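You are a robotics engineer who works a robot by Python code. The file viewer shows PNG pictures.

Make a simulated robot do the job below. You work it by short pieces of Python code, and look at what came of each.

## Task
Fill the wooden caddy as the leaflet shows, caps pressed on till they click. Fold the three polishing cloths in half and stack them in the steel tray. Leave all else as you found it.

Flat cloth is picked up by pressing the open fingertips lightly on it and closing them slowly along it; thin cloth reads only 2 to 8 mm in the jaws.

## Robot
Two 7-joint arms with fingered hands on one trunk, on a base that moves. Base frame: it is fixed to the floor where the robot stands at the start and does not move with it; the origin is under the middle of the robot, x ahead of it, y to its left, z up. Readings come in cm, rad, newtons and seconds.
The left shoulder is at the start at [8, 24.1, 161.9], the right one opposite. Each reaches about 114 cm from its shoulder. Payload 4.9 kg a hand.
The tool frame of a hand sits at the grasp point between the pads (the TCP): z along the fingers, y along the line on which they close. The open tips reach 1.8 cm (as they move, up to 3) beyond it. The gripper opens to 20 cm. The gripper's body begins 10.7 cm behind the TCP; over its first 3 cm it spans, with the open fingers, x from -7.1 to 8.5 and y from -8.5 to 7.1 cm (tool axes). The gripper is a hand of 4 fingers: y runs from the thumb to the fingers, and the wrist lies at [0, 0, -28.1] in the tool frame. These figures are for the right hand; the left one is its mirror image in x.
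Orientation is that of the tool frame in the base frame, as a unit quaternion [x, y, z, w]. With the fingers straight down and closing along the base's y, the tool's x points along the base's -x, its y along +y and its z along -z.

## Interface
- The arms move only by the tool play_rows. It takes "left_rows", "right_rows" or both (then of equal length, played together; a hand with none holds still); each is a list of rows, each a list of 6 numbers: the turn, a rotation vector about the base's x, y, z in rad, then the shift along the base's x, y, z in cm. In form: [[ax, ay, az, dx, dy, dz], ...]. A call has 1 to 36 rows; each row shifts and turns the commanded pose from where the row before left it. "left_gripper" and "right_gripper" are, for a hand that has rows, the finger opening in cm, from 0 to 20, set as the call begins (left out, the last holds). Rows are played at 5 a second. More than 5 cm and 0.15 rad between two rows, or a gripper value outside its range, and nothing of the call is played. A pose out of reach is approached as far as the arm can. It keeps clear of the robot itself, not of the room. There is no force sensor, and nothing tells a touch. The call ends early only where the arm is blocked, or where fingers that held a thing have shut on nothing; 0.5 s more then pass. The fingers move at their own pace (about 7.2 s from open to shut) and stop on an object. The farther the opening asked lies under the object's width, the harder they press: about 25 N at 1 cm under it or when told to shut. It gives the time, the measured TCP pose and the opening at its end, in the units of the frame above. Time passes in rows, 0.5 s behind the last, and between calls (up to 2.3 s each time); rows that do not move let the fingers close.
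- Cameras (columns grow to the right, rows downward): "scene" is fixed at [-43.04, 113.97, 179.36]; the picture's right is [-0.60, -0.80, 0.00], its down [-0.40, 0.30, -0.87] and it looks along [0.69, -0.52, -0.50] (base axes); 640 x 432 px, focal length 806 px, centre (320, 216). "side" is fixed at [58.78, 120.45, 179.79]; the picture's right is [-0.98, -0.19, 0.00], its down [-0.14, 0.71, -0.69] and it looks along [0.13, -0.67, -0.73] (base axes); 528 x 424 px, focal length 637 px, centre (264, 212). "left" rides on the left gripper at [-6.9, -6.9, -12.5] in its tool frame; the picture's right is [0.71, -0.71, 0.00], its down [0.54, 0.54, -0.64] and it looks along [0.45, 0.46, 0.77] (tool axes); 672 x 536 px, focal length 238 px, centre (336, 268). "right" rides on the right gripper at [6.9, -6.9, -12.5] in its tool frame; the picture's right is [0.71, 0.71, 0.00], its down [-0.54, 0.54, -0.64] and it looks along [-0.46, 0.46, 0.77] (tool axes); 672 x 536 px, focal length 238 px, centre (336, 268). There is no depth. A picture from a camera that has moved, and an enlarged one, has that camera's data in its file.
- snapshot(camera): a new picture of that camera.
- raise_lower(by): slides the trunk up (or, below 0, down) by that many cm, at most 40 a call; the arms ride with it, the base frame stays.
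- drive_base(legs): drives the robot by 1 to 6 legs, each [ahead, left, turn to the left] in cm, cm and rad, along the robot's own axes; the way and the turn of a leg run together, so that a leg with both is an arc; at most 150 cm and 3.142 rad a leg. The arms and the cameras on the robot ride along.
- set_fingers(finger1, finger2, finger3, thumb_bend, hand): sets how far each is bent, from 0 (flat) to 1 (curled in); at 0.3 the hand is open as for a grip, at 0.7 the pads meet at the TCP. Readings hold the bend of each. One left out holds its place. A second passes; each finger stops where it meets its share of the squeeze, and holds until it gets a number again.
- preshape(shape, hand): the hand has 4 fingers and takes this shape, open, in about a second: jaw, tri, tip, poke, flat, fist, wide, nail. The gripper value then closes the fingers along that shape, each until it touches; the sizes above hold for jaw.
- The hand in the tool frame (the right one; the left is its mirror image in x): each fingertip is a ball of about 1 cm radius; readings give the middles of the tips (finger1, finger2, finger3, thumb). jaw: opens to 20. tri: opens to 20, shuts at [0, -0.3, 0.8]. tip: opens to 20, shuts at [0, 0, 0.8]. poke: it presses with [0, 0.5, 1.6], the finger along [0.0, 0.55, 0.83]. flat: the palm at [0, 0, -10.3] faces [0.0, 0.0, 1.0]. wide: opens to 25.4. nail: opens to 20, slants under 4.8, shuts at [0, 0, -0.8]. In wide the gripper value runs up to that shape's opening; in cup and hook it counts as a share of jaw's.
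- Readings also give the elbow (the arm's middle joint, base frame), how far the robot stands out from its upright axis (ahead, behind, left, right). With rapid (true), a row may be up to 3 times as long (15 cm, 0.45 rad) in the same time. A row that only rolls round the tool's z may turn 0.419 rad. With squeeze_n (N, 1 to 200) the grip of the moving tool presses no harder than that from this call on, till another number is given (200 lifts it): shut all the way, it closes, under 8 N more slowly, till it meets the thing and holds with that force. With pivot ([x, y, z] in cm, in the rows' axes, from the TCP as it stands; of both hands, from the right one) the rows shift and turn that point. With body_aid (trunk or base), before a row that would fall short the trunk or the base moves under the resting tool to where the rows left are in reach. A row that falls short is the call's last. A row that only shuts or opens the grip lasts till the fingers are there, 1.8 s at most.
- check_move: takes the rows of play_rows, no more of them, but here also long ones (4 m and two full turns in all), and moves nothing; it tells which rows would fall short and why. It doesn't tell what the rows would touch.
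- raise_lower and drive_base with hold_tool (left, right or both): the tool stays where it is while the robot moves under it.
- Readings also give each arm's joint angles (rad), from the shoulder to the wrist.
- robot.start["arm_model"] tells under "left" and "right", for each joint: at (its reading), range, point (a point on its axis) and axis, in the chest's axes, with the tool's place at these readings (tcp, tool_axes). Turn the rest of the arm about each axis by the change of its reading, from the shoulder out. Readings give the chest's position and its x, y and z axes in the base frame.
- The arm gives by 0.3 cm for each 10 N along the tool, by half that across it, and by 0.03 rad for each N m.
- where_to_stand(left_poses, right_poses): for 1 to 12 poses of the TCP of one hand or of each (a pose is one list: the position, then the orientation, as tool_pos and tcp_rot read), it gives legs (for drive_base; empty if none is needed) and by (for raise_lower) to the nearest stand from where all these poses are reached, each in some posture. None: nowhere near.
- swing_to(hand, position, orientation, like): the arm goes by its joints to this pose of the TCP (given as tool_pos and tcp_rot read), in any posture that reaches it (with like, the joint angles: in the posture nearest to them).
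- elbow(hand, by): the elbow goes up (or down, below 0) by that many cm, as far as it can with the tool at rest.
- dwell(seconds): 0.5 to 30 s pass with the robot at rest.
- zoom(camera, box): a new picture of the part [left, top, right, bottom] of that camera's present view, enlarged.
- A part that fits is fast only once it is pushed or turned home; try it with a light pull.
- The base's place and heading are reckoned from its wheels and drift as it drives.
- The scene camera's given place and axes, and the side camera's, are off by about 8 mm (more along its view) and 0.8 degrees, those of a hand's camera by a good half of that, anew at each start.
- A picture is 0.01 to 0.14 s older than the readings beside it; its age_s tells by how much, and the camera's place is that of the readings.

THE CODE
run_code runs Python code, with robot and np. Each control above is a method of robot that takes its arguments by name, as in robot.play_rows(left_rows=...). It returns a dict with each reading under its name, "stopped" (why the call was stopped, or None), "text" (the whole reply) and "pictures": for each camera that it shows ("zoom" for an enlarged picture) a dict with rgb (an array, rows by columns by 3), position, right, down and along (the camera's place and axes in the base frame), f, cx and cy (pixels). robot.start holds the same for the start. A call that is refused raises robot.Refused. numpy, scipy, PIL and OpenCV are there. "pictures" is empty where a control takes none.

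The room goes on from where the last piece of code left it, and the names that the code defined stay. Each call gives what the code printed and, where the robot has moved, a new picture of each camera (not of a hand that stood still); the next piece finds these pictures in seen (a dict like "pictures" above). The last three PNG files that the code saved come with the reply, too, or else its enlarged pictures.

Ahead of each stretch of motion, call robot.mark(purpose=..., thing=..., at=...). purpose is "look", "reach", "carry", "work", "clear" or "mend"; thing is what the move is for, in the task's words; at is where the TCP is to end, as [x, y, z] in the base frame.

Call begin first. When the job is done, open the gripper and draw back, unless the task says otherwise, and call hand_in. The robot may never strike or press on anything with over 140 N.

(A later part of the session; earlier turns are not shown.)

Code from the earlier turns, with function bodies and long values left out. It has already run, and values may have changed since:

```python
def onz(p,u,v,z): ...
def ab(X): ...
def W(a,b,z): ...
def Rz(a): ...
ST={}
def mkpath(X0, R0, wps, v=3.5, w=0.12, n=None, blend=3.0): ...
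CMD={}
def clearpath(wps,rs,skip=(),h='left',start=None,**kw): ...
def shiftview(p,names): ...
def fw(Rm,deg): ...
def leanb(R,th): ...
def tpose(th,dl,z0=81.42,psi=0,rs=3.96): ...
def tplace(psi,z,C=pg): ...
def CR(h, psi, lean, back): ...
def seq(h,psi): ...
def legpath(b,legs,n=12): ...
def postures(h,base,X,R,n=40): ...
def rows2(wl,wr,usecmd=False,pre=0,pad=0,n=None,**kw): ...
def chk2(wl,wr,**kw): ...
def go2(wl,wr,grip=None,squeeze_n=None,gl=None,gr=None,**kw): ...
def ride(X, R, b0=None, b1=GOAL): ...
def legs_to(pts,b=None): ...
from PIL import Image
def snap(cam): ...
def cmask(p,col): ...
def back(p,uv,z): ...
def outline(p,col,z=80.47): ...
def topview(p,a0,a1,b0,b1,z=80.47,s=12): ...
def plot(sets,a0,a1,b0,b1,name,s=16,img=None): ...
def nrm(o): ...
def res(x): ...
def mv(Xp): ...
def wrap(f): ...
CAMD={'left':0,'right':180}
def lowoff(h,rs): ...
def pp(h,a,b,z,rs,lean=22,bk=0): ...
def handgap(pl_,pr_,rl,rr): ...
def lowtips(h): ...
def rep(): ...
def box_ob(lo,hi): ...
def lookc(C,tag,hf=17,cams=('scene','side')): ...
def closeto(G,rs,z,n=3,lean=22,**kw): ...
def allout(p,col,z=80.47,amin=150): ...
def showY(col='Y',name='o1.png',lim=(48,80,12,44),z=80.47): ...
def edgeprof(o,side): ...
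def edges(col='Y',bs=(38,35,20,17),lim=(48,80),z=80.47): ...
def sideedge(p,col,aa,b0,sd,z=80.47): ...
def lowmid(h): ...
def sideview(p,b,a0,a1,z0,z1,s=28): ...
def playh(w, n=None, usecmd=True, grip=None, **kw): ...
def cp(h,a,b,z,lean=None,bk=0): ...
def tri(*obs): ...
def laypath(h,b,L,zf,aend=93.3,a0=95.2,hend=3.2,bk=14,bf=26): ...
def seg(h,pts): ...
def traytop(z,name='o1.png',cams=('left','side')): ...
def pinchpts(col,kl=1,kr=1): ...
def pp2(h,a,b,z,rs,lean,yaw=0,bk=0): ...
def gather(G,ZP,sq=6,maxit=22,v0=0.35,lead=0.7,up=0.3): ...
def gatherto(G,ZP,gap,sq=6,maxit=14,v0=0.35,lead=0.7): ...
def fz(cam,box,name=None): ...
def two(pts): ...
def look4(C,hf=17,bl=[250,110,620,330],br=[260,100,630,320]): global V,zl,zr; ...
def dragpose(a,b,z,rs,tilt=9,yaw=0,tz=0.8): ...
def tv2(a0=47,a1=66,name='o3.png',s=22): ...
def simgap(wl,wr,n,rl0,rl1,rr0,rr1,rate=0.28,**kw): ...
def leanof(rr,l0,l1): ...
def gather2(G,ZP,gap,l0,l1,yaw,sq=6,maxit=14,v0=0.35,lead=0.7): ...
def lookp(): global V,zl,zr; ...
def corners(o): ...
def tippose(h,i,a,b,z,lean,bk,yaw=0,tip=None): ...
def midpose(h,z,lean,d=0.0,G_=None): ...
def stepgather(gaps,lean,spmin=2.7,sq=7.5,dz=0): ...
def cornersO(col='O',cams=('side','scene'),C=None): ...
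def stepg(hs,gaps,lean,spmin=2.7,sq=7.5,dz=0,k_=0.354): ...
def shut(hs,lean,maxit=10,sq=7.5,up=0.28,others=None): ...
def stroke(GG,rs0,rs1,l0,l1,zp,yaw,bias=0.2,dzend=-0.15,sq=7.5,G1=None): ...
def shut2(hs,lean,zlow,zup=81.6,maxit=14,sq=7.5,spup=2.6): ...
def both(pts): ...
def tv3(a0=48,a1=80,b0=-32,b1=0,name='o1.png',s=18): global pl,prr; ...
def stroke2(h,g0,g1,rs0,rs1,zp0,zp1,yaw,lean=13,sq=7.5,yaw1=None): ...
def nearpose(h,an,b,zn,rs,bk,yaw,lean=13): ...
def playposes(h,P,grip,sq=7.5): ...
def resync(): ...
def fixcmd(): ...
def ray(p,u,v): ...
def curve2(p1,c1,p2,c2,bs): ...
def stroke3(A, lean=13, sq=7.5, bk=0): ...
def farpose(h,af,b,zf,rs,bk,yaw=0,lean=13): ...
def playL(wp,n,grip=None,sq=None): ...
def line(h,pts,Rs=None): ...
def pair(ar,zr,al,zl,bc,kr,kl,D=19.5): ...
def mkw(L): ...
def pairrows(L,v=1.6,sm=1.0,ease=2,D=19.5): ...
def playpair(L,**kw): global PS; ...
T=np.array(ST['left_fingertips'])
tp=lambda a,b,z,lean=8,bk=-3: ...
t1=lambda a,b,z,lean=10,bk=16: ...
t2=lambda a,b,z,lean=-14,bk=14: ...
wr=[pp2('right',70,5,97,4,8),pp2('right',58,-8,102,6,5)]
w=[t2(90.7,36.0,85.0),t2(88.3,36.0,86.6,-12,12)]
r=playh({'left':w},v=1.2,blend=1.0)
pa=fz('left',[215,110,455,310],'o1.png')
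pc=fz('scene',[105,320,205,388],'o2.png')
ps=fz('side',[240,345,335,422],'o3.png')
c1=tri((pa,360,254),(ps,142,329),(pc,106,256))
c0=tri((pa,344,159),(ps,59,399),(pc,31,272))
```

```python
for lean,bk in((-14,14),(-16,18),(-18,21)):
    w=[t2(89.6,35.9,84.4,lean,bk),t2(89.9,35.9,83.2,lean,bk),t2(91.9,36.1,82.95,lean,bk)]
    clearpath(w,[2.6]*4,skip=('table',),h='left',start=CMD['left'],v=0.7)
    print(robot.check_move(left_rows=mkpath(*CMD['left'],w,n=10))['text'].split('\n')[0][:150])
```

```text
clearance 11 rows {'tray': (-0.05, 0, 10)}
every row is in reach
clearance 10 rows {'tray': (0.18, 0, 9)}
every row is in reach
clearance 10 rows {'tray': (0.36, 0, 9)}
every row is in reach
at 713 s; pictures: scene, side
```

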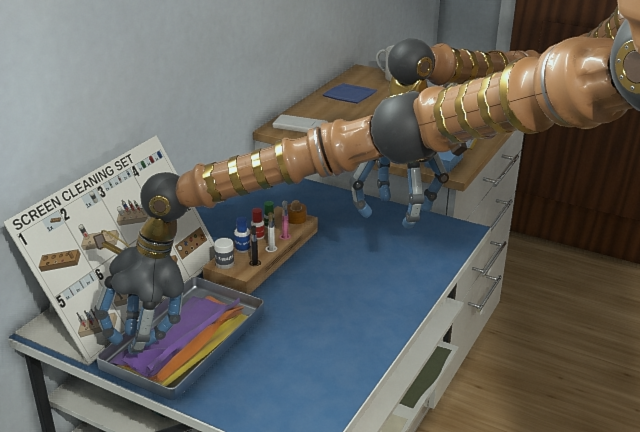

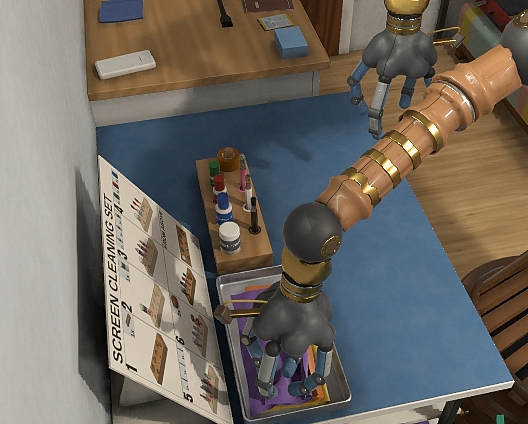

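```python
fz('left',[215,110,455,310],'a1.png'); fz('scene',[105,320,205,388],'a2.png'); fz('side',[240,345,335,422],'a3.png')
rep()
```

```text
left gap 3.19 rs [2.65 2.65 2.6  2.58] low [[88.05, 39.64, 87.4], [91.72, 39.72, 88.12]] up [[88.34, 36.01, 86.57], [91.86, 36.06, 87.47]] err [ 0.03  0.02 -0.03]
right gap 9.96 rs [5.97 5.94 5.89 5.91] low [[53.81, -8.09, 102.04], [62.12, -8.03, 102.03]] up [[53.78, 0.38, 102.69], [62.16, 0.28, 102.77]] err [-0.05 -0.11 -0.01]
at 713 s; pictures: a1.png, a2.png, a3.png
```

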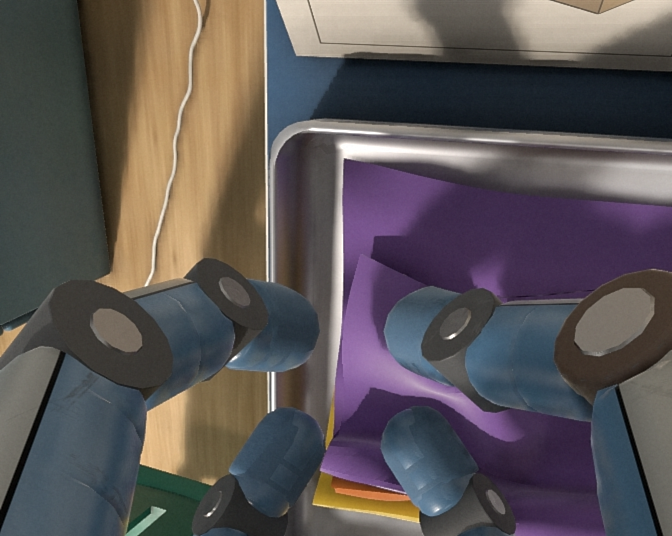

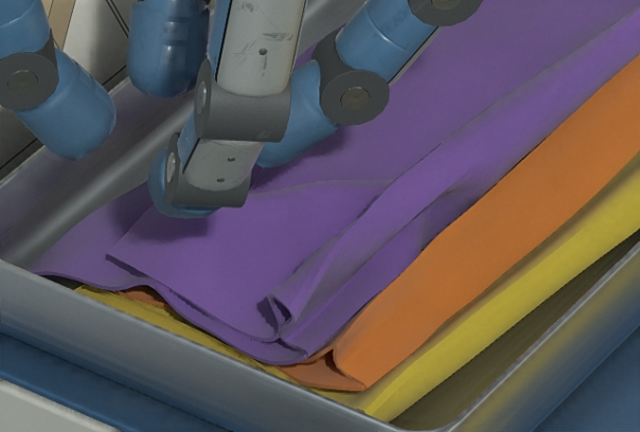

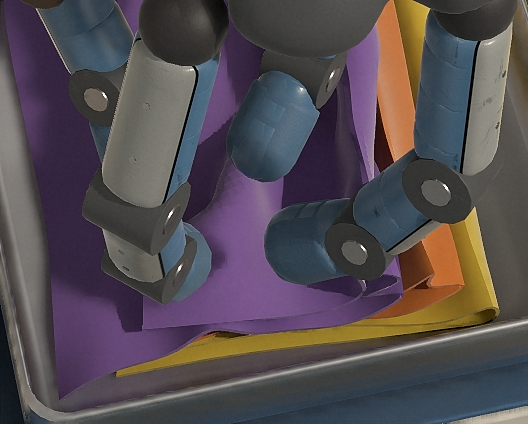

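```python
lean,bk=-18,21
w=[t2(89.6,35.9,84.4,lean,bk),t2(89.9,35.9,83.2,lean,bk),t2(91.9,36.1,82.95,lean,bk)]
robot.mark(purpose='work',thing='purple polishing cloth: smooth the top layer to the edge',at=[float(x) for x in w[-1][0]])
r=playh({'left':w},v=0.7);print(r['stopped']);rep()
fz('left',[215,110,455,310],'a1.png'); fz('scene',[105,320,205,388],'a2.png'); fz('side',[240,345,335,422],'a3.png')
```

```text
None
left gap 3.19 rs [2.65 2.65 2.6  2.58] low [[91.47, 39.65, 84.05], [94.98, 39.72, 85.35]] up [[92.01, 36.12, 82.94], [95.34, 36.14, 84.38]] err [ 0.1   0.02 -0.01]
right gap 9.96 rs [5.97 5.94 5.89 5.91] low [[53.82, -8.07, 102.04], [62.13, -8.02, 102.03]] up [[53.79, 0.39, 102.69], [62.17, 0.3, 102.77]] err [-0.04 -0.09 -0.01]
at 715 s; pictures: scene, left, side, a1.png, a2.png, a3.png
```

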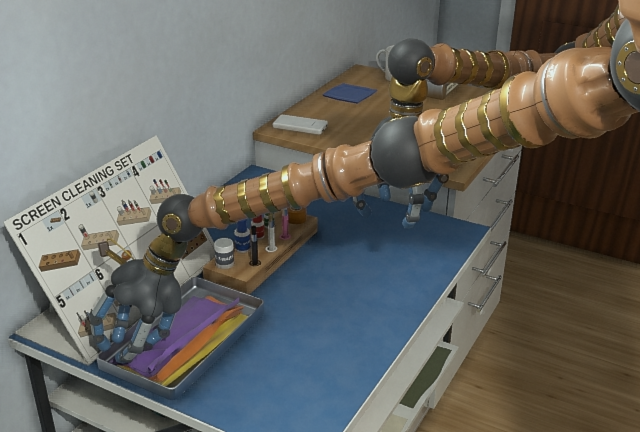

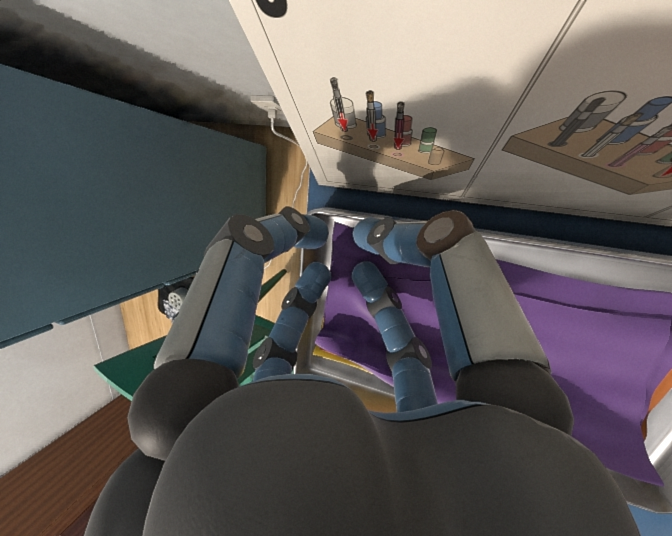

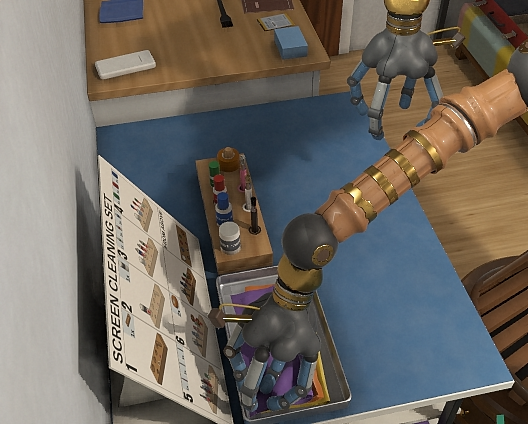

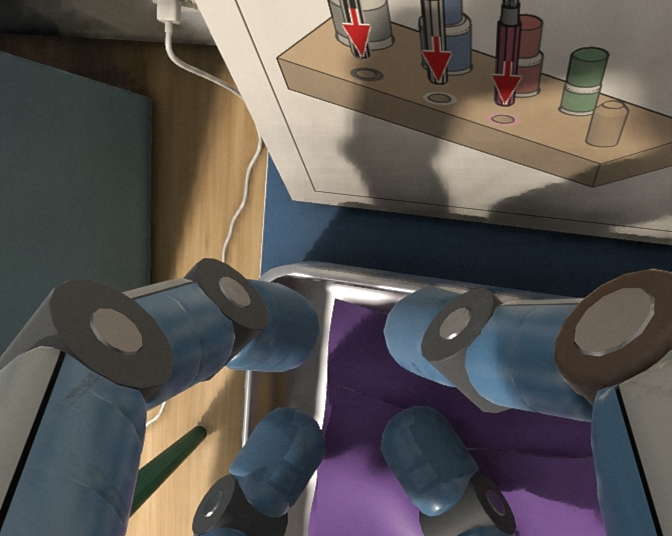

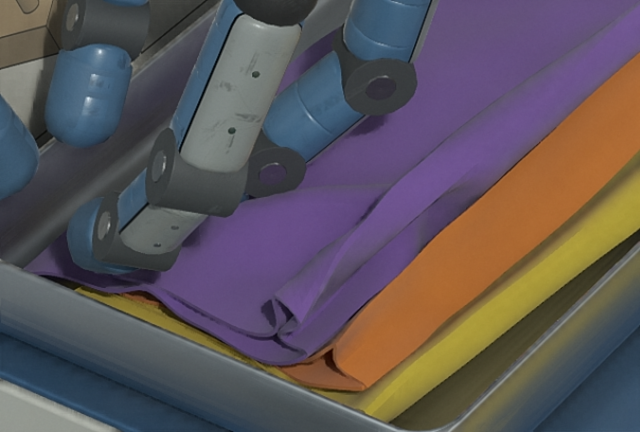

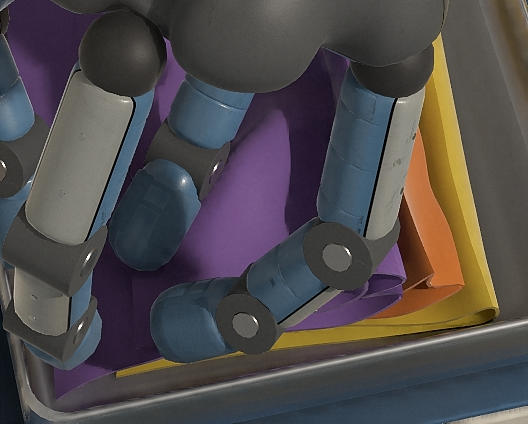

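```python
p=fz('left',[290,205,400,300],'a1.png'); q=fz('scene',[105,345,160,385],'a2.png')
print({k:p[k] for k in ('f','cx','cy')})
import inspect
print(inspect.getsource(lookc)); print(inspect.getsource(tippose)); print(T)
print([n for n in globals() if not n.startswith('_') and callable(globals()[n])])
```

```text
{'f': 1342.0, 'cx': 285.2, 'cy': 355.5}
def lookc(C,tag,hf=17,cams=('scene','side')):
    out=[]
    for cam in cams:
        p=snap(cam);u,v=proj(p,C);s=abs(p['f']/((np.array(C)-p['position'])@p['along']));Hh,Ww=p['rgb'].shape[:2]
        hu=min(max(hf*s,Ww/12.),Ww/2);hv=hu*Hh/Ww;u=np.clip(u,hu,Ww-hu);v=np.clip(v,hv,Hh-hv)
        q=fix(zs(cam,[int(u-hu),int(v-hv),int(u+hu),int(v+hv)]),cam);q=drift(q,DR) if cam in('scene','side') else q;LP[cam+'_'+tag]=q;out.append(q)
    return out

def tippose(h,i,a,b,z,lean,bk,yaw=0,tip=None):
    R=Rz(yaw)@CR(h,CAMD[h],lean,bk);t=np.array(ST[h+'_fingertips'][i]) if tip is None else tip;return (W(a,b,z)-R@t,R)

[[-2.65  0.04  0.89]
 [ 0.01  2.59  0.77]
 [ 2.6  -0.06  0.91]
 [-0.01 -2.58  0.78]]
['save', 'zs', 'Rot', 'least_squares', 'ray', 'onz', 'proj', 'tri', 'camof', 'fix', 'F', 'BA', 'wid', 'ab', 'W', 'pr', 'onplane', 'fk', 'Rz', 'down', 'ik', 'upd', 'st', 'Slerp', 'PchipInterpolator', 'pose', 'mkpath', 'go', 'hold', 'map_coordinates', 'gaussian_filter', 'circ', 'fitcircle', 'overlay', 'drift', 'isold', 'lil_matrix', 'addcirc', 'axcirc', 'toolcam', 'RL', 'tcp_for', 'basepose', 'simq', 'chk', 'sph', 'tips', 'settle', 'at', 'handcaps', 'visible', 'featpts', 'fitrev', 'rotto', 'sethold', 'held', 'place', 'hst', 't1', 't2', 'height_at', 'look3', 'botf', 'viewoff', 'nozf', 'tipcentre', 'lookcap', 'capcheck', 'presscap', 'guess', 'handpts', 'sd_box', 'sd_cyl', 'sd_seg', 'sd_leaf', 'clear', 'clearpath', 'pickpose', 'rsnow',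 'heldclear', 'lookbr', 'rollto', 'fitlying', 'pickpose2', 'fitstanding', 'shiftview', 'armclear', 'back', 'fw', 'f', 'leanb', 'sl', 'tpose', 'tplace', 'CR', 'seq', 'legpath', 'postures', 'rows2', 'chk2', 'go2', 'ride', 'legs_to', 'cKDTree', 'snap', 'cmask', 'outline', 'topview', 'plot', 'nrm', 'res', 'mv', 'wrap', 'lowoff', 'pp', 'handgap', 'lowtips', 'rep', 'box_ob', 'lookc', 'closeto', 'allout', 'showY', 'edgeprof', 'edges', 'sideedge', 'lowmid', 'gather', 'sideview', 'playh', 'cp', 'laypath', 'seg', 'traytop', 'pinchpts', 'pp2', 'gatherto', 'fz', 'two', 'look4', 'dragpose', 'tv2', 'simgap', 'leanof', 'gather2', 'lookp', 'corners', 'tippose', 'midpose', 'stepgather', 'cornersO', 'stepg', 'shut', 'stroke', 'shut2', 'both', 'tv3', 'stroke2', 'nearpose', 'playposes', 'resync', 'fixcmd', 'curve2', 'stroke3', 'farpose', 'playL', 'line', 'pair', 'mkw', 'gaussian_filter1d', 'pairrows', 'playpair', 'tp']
at 715 s; pictures: a1.png, a2.png
```

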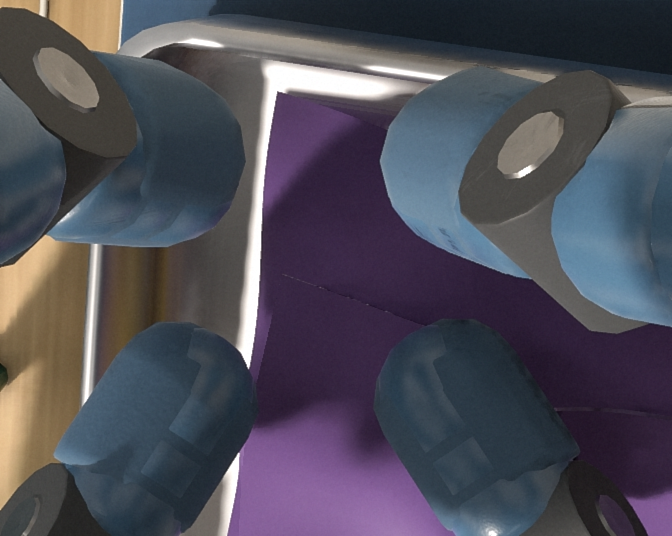

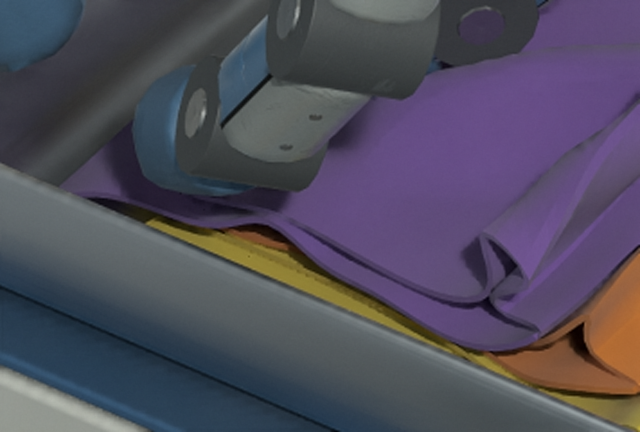

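```python
for nm,uv,zs_ in (('top',(277,272),(81.6,81.9,82.2)),('bot',(278,92),(81.3,81.6,81.9)),('edge',(600,410),(81.6,81.9))):
    for z in zs_: print(nm,z,np.round(ab(onz(p,uv[0],uv[1],z)),2))
print(np.round(ab(p['position']),2))
```

```text
top 81.6 [100.75  -1.1   81.6 ]
top 81.9 [100.8   -1.22  81.9 ]
top 82.2 [100.84  -1.33  82.2 ]
bot 81.3 [103.33  -1.83  81.3 ]
bot 81.6 [103.34  -1.93  81.6 ]
bot 81.9 [103.34  -2.03  81.9 ]
edge 81.6 [97.65 -5.33 81.6 ]
edge 81.9 [97.74 -5.37 81.9 ]
[ 98.5   33.83 100.61]
at 715 s; pictures: none, as the robot has not moved
```

```python
def onz_(p,u,v,z):
    d=np.array(p['along'])+(u-p['cx'])/p['f']*np.array(p['right'])+(v-p['cy'])/p['f']*np.array(p['down']);o=np.array(p['position']);return ab(o+d*(z-o[2])/d[2])
p=fz('left',[290,205,400,300],'a1.png')
print({k:p[k] for k in p if k!='rgb'})
for nm,uv,zs_ in (('top',(277,272),(81.6,81.9,82.2)),('bot',(278,92),(81.3,81.6,81.9)),('edge',(600,410),(81.6,81.9))):
    for z in zs_: print(nm,z,np.round(onz_(p,uv[0],uv[1],z),2))
```

```text
{'position': array([ 76.84,  70.3 , 100.61]), 'right': array([ 0.48, -0.83, -0.29]), 'down': array([-0.78, -0.55,  0.29]), 'along': array([-0.4 ,  0.09, -0.91]), 'f': 1342.0, 'cx': 285.2, 'cy': 355.5, 'age_s': 0.05}
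top 81.6 [92.83 39.16 81.6 ]
top 81.9 [92.92 39.08 81.9 ]
top 82.2 [93.01 38.99 82.2 ]
bot 81.3 [95.49 39.53 81.3 ]
bot 81.6 [95.53 39.44 81.6 ]
bot 81.9 [95.58 39.35 81.9 ]
edge 81.6 [91.67 34.05 81.6 ]
edge 81.9 [91.78 34.05 81.9 ]
at 715 s; pictures: a1.png
```

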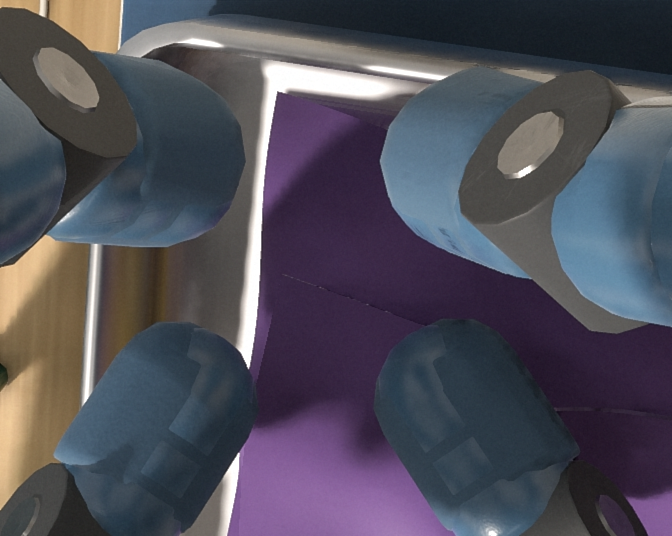

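```python
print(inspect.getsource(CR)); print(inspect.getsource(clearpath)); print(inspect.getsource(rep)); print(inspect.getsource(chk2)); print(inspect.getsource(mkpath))
def tipsg(g):
    r=2.6+(g-3.19)*(5.91-2.6)/(9.96-3.19)
    return np.array([[-r,0,0.89],[0,r,0.77],[r,0,0.9],[0,-r,0.78]])
def spose(a,b,z,g,lean=-24,bk=0,yaw=0):
    R=Rz(yaw)@CR('left',CAMD['left'],lean,bk);return (W(a,b,z)-R@tipsg(g)[2],R)
for g in (5.6,9.2):
    for lean in (-18,-24):
        X,R=spose(84.3,35.8,82.8,g,lean)
        print(g,lean,[np.round(ab(X+R@t),2).tolist() for t in tipsg(g)])
for lean in (-18,-24):
    w=[t2(90.5,36,85.4,-18,18),spose(84.3,35.8,85.6,5.6,lean),spose(84.3,35.8,82.8,5.6,lean),spose(84.3,35.8,82.8,9.2,lean)]
    print(lean,chk2(w,None) if True else '')
    print(clearpath(w[:3],[3.8]*4,skip=('table',),h='left',start=CMD['left']))
    print(clearpath(w[3:],[5.55]*4,skip=('table',),h='left',start=w[3]))
```

```text
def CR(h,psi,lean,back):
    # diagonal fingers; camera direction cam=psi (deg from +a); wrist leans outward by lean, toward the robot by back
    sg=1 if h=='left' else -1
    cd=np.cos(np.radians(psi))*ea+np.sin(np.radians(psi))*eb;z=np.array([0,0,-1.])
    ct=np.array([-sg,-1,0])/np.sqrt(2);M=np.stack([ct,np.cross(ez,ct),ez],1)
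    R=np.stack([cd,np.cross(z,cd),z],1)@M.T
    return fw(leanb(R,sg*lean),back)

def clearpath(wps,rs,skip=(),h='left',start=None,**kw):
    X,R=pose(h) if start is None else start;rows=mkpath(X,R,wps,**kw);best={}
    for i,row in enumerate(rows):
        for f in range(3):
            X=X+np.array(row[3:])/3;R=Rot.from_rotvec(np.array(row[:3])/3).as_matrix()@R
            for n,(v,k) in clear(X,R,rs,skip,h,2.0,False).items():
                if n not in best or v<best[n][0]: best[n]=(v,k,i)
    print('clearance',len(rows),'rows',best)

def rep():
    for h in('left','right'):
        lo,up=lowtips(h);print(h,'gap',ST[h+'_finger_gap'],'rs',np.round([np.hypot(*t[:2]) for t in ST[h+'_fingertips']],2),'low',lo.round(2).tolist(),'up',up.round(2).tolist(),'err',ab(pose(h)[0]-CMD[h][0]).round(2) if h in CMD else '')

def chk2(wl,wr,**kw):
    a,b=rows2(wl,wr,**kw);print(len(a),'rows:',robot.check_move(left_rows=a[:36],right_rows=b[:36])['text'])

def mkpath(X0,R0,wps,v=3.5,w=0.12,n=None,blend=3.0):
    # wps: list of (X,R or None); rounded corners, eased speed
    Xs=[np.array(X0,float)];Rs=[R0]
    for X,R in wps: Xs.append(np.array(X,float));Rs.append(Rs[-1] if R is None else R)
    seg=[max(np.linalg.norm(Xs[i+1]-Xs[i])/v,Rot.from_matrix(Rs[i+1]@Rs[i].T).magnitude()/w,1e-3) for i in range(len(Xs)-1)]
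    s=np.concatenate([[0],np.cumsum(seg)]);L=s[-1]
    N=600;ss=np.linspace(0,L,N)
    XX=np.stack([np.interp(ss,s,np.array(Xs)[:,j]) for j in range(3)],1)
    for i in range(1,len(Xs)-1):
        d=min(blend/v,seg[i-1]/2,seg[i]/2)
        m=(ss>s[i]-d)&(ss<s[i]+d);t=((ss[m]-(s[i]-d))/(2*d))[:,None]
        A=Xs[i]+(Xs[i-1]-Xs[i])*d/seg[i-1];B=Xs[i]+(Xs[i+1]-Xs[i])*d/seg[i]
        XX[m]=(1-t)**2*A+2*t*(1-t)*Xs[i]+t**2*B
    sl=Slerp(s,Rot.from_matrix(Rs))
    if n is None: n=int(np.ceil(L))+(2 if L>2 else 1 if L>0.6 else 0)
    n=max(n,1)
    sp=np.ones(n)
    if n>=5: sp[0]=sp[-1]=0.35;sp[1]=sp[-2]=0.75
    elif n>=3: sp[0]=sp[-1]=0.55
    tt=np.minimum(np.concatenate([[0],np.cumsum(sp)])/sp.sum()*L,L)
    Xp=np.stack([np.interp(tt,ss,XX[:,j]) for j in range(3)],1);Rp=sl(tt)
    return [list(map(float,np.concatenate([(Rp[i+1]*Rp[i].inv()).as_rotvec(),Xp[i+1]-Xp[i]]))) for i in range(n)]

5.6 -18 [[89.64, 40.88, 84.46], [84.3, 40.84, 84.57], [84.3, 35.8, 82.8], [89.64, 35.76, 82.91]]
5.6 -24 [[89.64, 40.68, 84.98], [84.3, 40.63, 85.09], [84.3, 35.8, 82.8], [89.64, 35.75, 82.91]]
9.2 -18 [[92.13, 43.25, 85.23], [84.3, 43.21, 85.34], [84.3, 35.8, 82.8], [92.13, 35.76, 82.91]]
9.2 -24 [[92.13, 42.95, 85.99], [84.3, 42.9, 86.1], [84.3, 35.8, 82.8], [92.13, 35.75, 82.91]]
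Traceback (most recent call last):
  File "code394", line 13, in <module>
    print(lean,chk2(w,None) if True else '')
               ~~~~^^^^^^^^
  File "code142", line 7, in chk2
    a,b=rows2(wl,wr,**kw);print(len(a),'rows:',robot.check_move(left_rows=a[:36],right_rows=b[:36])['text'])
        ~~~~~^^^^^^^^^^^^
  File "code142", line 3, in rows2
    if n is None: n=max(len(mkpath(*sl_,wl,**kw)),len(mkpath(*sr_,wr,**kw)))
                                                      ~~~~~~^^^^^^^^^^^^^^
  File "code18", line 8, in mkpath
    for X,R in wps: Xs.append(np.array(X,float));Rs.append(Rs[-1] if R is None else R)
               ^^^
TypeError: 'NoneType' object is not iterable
at 715 s; pictures: none, as the robot has not moved
```

```python
for lean in (-20,-24):
  for bk in (0,1.2):
    w=[t2(90.8,36,85.0,-18,19),spose(84.3,35.8,85.6,5.6,lean,bk),spose(84.3,35.8,82.8,5.6,lean,bk),spose(84.3,35.8,82.8,9.2,lean,bk)]
    rows=mkpath(*CMD['left'],w,v=2.5)
    print(lean,bk,len(rows),robot.check_move(left_rows=rows)['text'])
    clearpath(w[:3],[3.8]*4,skip=('table',),h='left',start=CMD['left'])
    clearpath(w[3:],[5.55]*4,skip=('table',),h='left',start=w[3])
print(ST['left_joints'] if 'left_joints' in ST else list(ST))
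```

```text
-20 0 8 every row is in reach
left fingertips at the last pose, as now bent (base frame): [[66.2, 73.8, 84.8], [62.8, 72.3, 84.8], [64.2, 69.1, 83.6], [67.6, 70.5, 83.6]]
clearance 7 rows {'tray': (0.24, 0, 0)}
clearance 1 rows {'tray': (1.86, 0, 0)}
-20 1.2 8 every row is in reach
left fingertips at the last pose, as now bent (base frame): [[66.2, 73.7, 84.9], [62.8, 72.2, 84.9], [64.2, 69.1, 83.6], [67.6, 70.5, 83.7]]
clearance 7 rows {'tray': (0.23, 0, 0)}
clearance 1 rows {'tray': (1.86, 0, 0)}
-24 0 8 left hand would fall short: row 8 (row 8: the arm is stretched; short by 0.6 cm and 0.0 rad; the last pose is in reach with the trunk moved by -5.0 cm; with body_aid the robot looks for a place from which the rows are in reach)
left fingertips at the last pose, as now bent (base frame): [[66.3, 73.6, 85.1], [62.9, 72.1, 85.2], [64.3, 69.0, 83.7], [67.6, 70.5, 83.8]]
clearance 7 rows {'tray': (0.25, 0, 0)}
clearance 1 rows {'tray': (1.98, 3, 0)}
-24 1.2 8 every row is in reach
left fingertips at the last pose, as now bent (base frame): [[66.2, 73.6, 85.2], [62.9, 72.1, 85.3], [64.3, 69.0, 83.8], [67.6, 70.5, 83.9]]
clearance 7 rows {'tray': (0.24, 0, 0)}
clearance 1 rows {}
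['stopped', 'time', 'left_tool_pos', 'left_tcp_rot', 'left_finger_gap', 'left_shape', 'left_bend', 'left_fingertips', 'left_joint angles', 'left_elbow', 'right_tool_pos', 'right_tcp_rot', 'right_finger_gap', 'right_shape', 'right_bend', 'right_fingertips', 'right_joint angles', 'right_elbow', 'trunk travel left (down, up)', 'robot x, y, heading', 'stands out', 'chest position', 'chest axes', "left joints allow a turn about the tool's z of", "right joints allow a turn about the tool's z of", 'stopped in row 4 (right hand)', 'stopped in row 2 (right hand)', 'stopped in row 9 (right hand)', 'stopped in row 6 (right hand)', 'stopped in row 8 (right hand)', 'stopped in row 5 (right hand)', 'stopped in row 7 (right hand)', 'left hand out of reach, approached as far as the arm can']
at 715 s; pictures: scene, side
```

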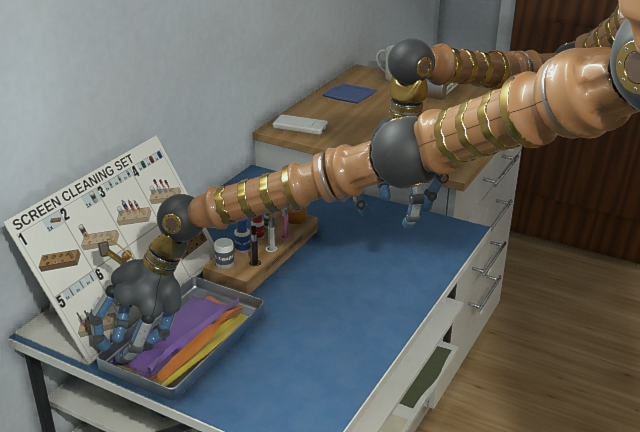

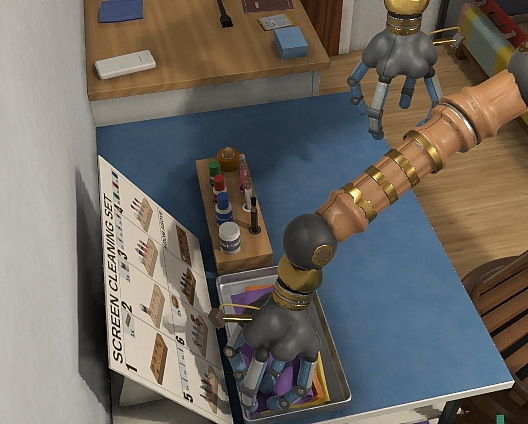

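```python
w=[t2(91.8,36.05,85.0,-18,20),spose(84.3,35.8,85.6,5.6,-21,0)]
robot.mark(purpose='reach',thing='purple polishing cloth: its fold and top layer',at=[float(x) for x in w[-1][0]])
r=playh({'left':w},v=2.0,w=0.08,blend=1.5,grip=5.6);print(r['stopped']);rep()
pL=fz('left',[215,130,455,330],'a1.png'); pS=fz('scene',[105,320,205,388],'a2.png'); traytop(82.2,'a3.png')
```

```text
Traceback (most recent call last):
  File "code396", line 3, in <module>
    r=playh({'left':w},v=2.0,w=0.08,blend=1.5,grip=5.6);print(r['stopped']);rep()
TypeError: playh() got multiple values for argument 'w'
at 715 s; pictures: none, as the robot has not moved
```

```python
r=playh({'left':w},n=8,v=2.0,blend=1.5,grip=5.6);print(r['stopped']);rep()
pL=fz('left',[215,130,455,330],'a1.png'); pS=fz('scene',[105,320,205,388],'a2.png'); traytop(82.2,'a3.png')
```

```text
None
left gap 5.55 rs [3.84 3.77 3.75 3.78] low [[84.41, 40.77, 87.52], [89.78, 40.86, 87.41]] up [[84.39, 35.82, 85.64], [89.78, 35.79, 85.68]] err [ 0.1   0.02 -0.1 ]
right gap 9.96 rs [5.97 5.94 5.89 5.91] low [[53.83, -8.07, 102.03], [62.14, -8.01, 102.02]] up [[53.8, 0.4, 102.68], [62.18, 0.31, 102.76]] err [-0.03 -0.09 -0.02]
at 717 s; pictures: scene, left, side, a1.png, a2.png, a3.png
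```

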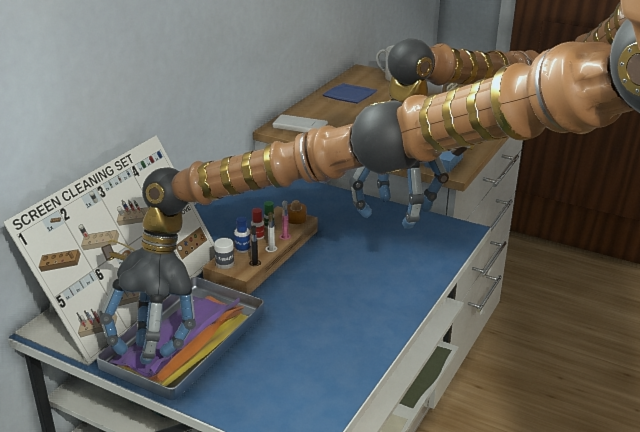

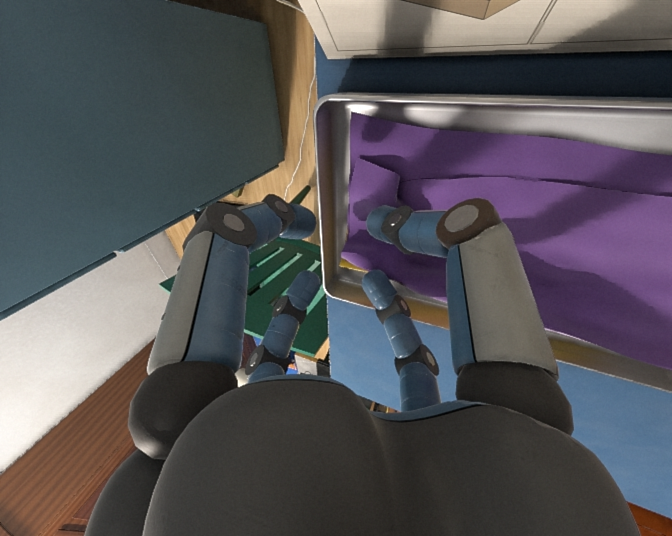

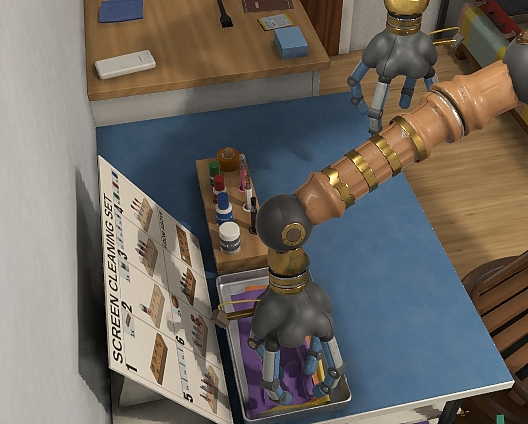

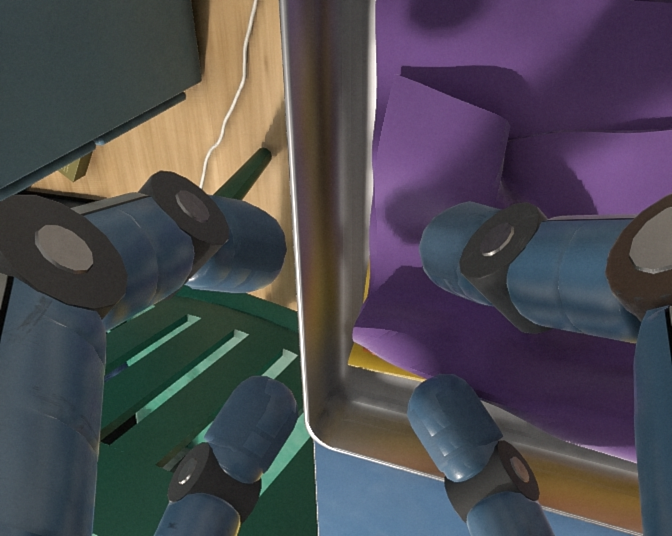

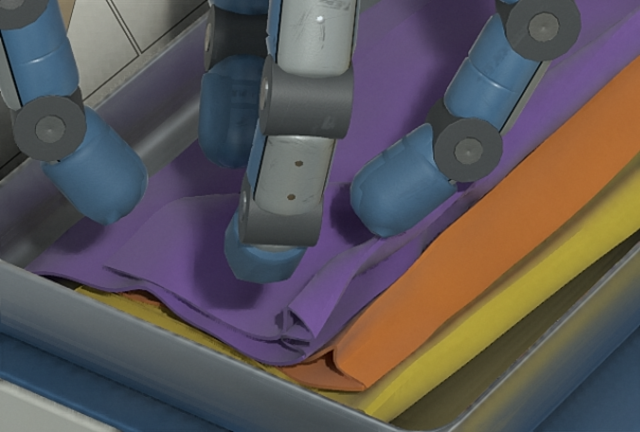

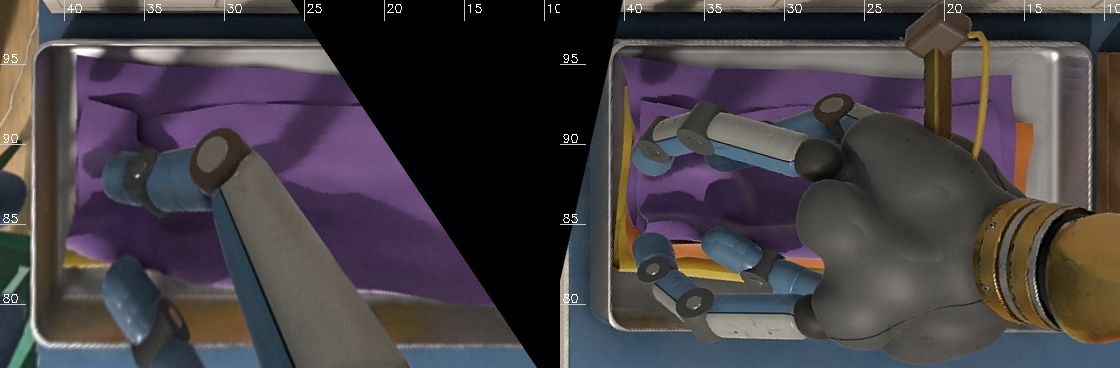

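```python
pD=fz('side',[258,352,346,423],'a1.png'); pS=fz('scene',[135,340,189,377],'a2.png')
def mark_pts(p,pts,name):
    from PIL import ImageDraw
    im=Image.fromarray(p['rgb']).convert('RGB');d=ImageDraw.Draw(im)
    for (a,b,z),c in pts:
        X=W(a,b,z)-p['position'];u=p['cx']+p['f']*(X@p['right'])/(X@p['along']);v=p['cy']+p['f']*(X@p['down'])/(X@p['along'])
        d.ellipse([u-2,v-2,u+2,v+2],fill=c);d.text((u+3,v-5),'%g'%a,fill=c)
    im.save(name)
pts=[((a,b,82.0),c) for b,c in((35.8,'white'),(38.8,'cyan')) for a in (82,83,84,85,86,87,88,90)]
mark_pts(pD,pts,'a1.png');mark_pts(pS,pts,'a2.png')
```

```text
at 717 s; pictures: a1.png, a2.png
```

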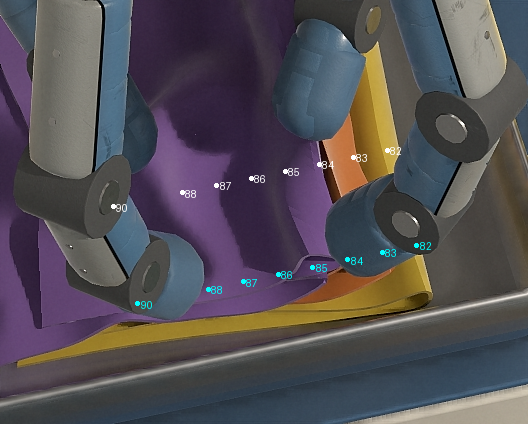

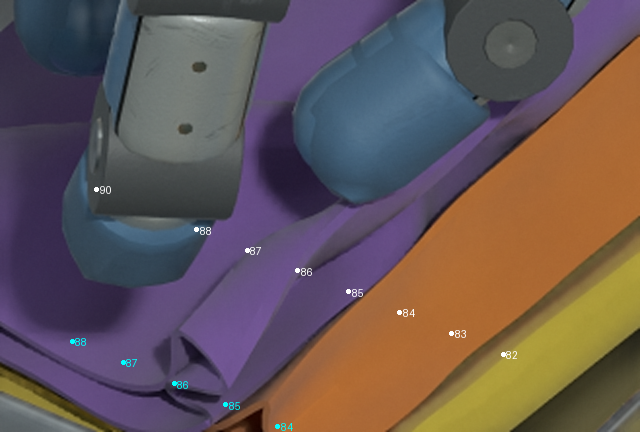

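```python
g0=5.55
w=[spose(83.4,36.0,84.1,g0,-21),spose(84.0,36.1,83.3,g0,-21),spose(84.7,36.2,82.9,g0,-21)]
clearpath(w,[3.8]*4,skip=('table',),h='left',start=CMD['left'])
robot.mark(purpose='work',thing='purple polishing cloth: pin the fold and draw the top layer out',at=[float(x) for x in w[-1][0]])
b0=np.array(ST['left_bend']);t0=np.array(ST['left_fingertips'])
r=playh({'left':w},v=0.8,blend=0.6);print(r['stopped']);rep();print(b0,ST['left_bend'],np.array(ST['left_fingertips'])-t0)
pL=fz('left',[215,130,455,330],'a1.png'); pS=fz('scene',[115,325,195,379],'a2.png'); pD=fz('side',[245,345,340,421],'a3.png')
```

```text
clearance 3 rows {'tray': (0.61, 0, 2)}
None
left gap 5.55 rs [3.84 3.77 3.75 3.7 ] low [[84.93, 41.19, 84.74], [90.3, 41.28, 84.63]] up [[84.91, 36.24, 82.86], [90.19, 36.23, 82.85]] err [ 0.24  0.05 -0.17]
right gap 9.96 rs [5.97 5.94 5.89 5.91] low [[53.81, -8.08, 102.04], [62.12, -8.02, 102.03]] up [[53.79, 0.39, 102.69], [62.16, 0.29, 102.77]] err [-0.05 -0.1  -0.01]
[0.59 0.59 0.59 0.59] [0.59, 0.59, 0.59, 0.59] [[0.   0.   0.  ]
 [0.   0.   0.  ]
 [0.   0.   0.  ]
 [0.08 0.08 0.06]]
at 719 s; pictures: scene, left, side, a1.png, a2.png, a3.png
```

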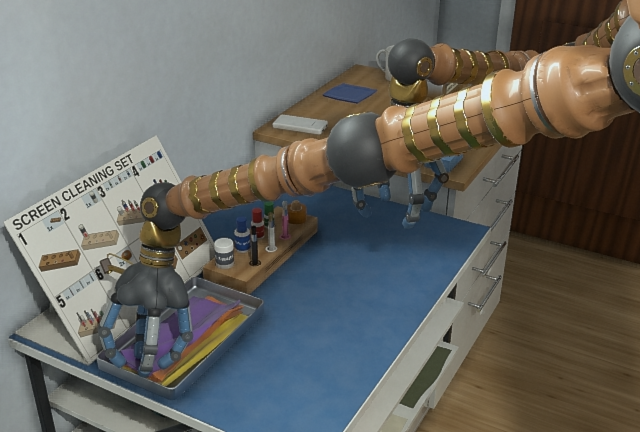

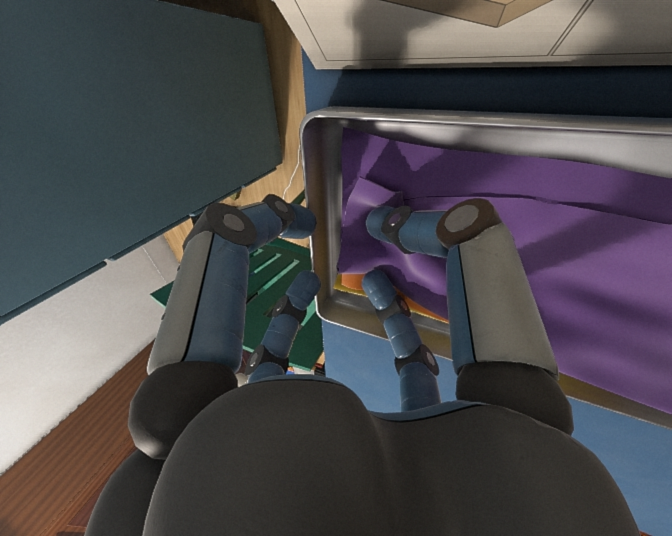

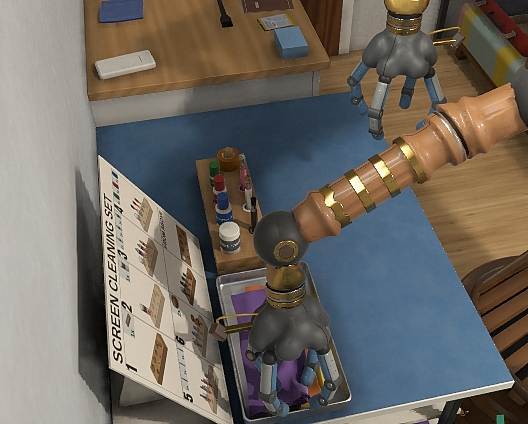

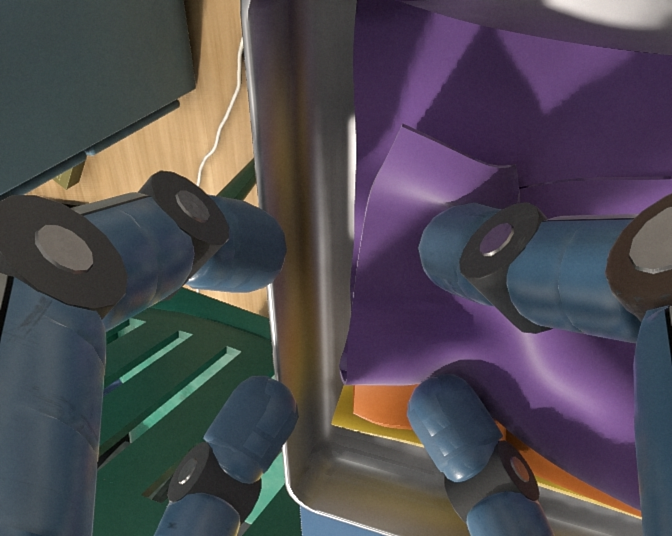

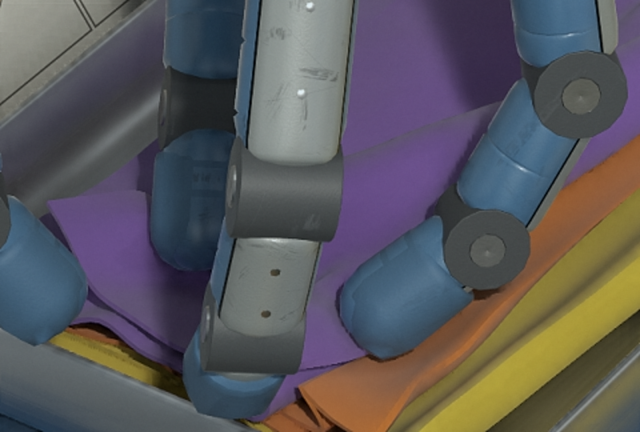

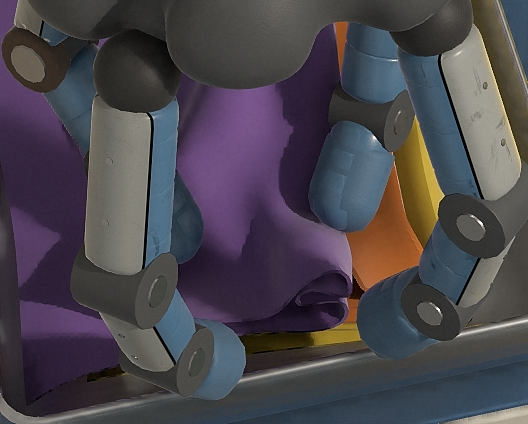

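```python
w=[spose(84.75,36.2,82.85,7.1,-21,0.8)]
r=playh({'left':w},n=3,grip=7.15);print(r['stopped']);rep();print(np.array(ST['left_fingertips']))
pL=fz('left',[215,100,455,300],'a1.png'); pS=fz('scene',[115,325,195,379],'a2.png'); pD=fz('side',[245,345,340,421],'a3.png')
```

```text
None
left gap 7.11 rs [4.46 4.52 4.49 4.52] low [[85.0, 42.11, 84.98], [91.39, 42.02, 85.01]] up [[85.0, 36.17, 82.77], [91.38, 36.07, 82.85]] err [ 0.28 -0.04 -0.21]
right gap 9.96 rs [5.97 5.94 5.89 5.91] low [[53.82, -8.11, 102.04], [62.12, -8.05, 102.03]] up [[53.79, 0.36, 102.69], [62.17, 0.27, 102.77]] err [-0.05 -0.13 -0.01]
[[-4.46 -0.04  0.85]
 [ 0.02  4.52  0.85]
 [ 4.49  0.03  0.8 ]
 [ 0.01 -4.52  0.75]]
at 721 s; pictures: scene, left, side, a1.png, a2.png, a3.png
```

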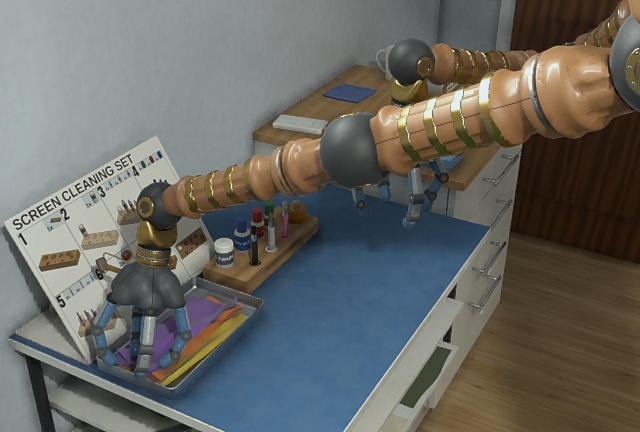

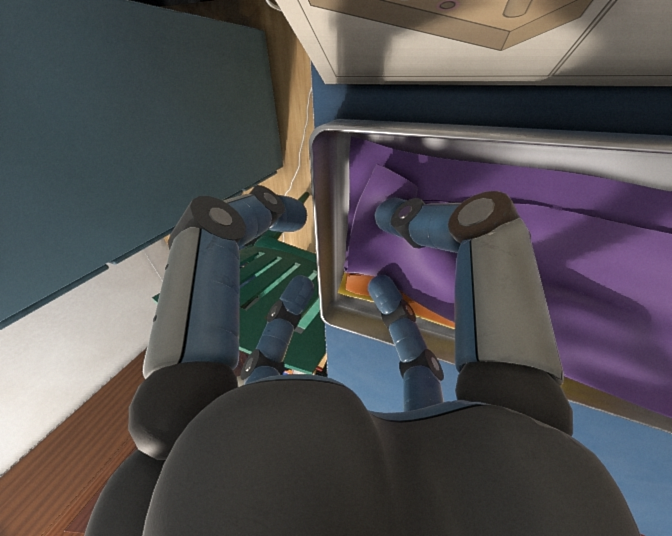

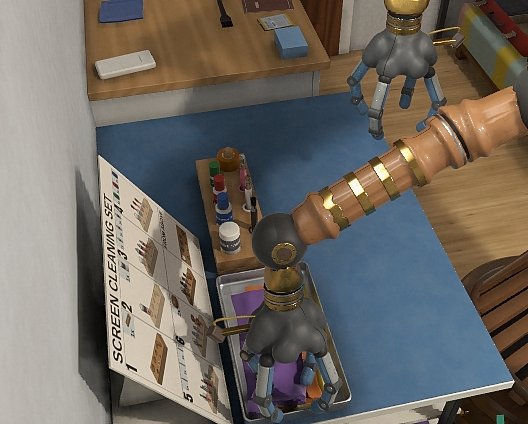

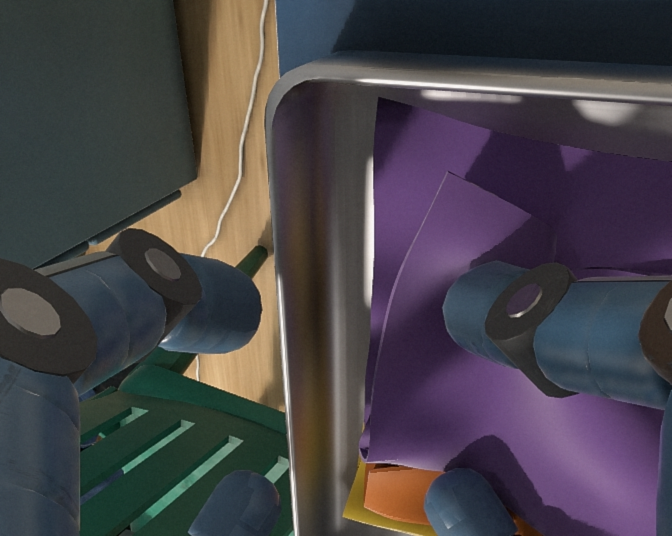

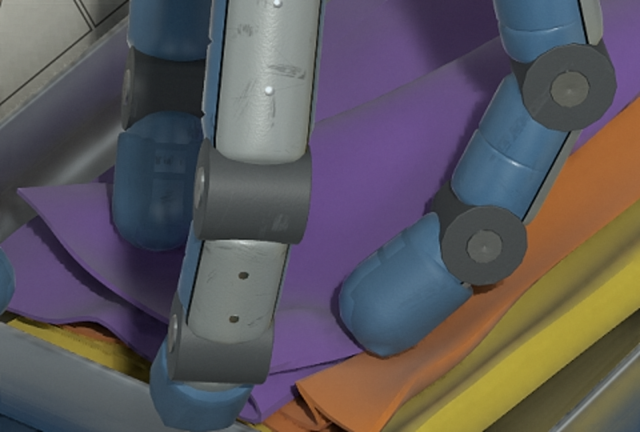

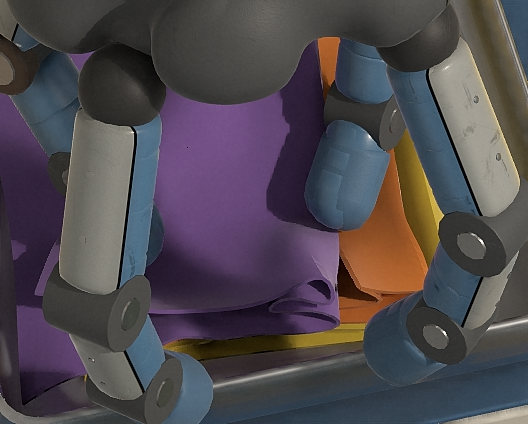

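```python
tri((pL,448,172),(pS,18,188),(pD,37,292)); tri((pL,448,172),(pS,18,188)); tri((pL,378,98),(pD,22,403))
print(onz(pL,378,98,81.5)); print(onz(pL,600,270,81.9), onz(pL,600,152,81.2))
traytop(82.0,'a3.png')
```

```text
[94.63 37.33 83.05] res [0.05, 0.01, 0.04]
[94.66 37.32 83.04] res [0.03, 0.03]
[95.59 39.64 80.98] res [0.01, 0.01]
[95.7  39.47 81.5 ]
[92.54 33.79 81.9 ] [94.89 34.4  81.2 ]
at 721 s; pictures: a3.png
```

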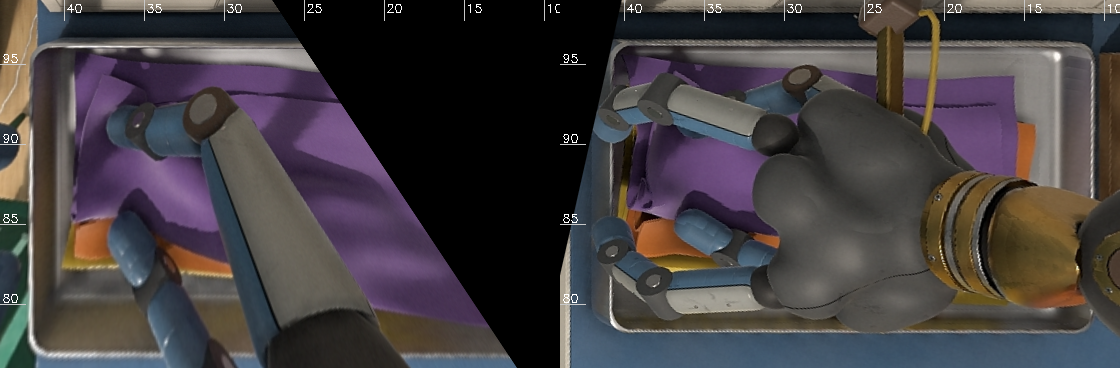

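```python
print(Rz(5))
yw=5 if abs(Rz(5)[1,0]-np.sin(np.radians(5)))<1e-3 else np.radians(5)
w=[spose(84.75,36.2,82.88,8.45,-21,0.8,yw)]
X,R=w[0];print([np.round(ab(X+R@t),2).tolist() for t in tipsg(8.45)])
print(robot.check_move(left_rows=mkpath(*CMD['left'],w,n=3))['text'])
clearpath(w,[5.2]*4,skip=('table',),h='left',start=w[0])
```

```text
[[ 0.28  0.96  0.  ]
 [-0.96  0.28  0.  ]
 [ 0.    0.    1.  ]]
[[91.4, 43.63, 85.61], [84.12, 42.95, 85.62], [84.75, 36.2, 82.88], [92.04, 36.79, 83.09]]
every row is in reach
left fingertips at the last pose, as now bent (base frame): [[66.3, 75.9, 85.4], [60.7, 72.8, 85.4], [63.6, 67.6, 83.1], [69.2, 70.6, 83.2]]
clearance 1 rows {'tray': (1.79, 0, 0)}
at 721 s; pictures: scene, side
```

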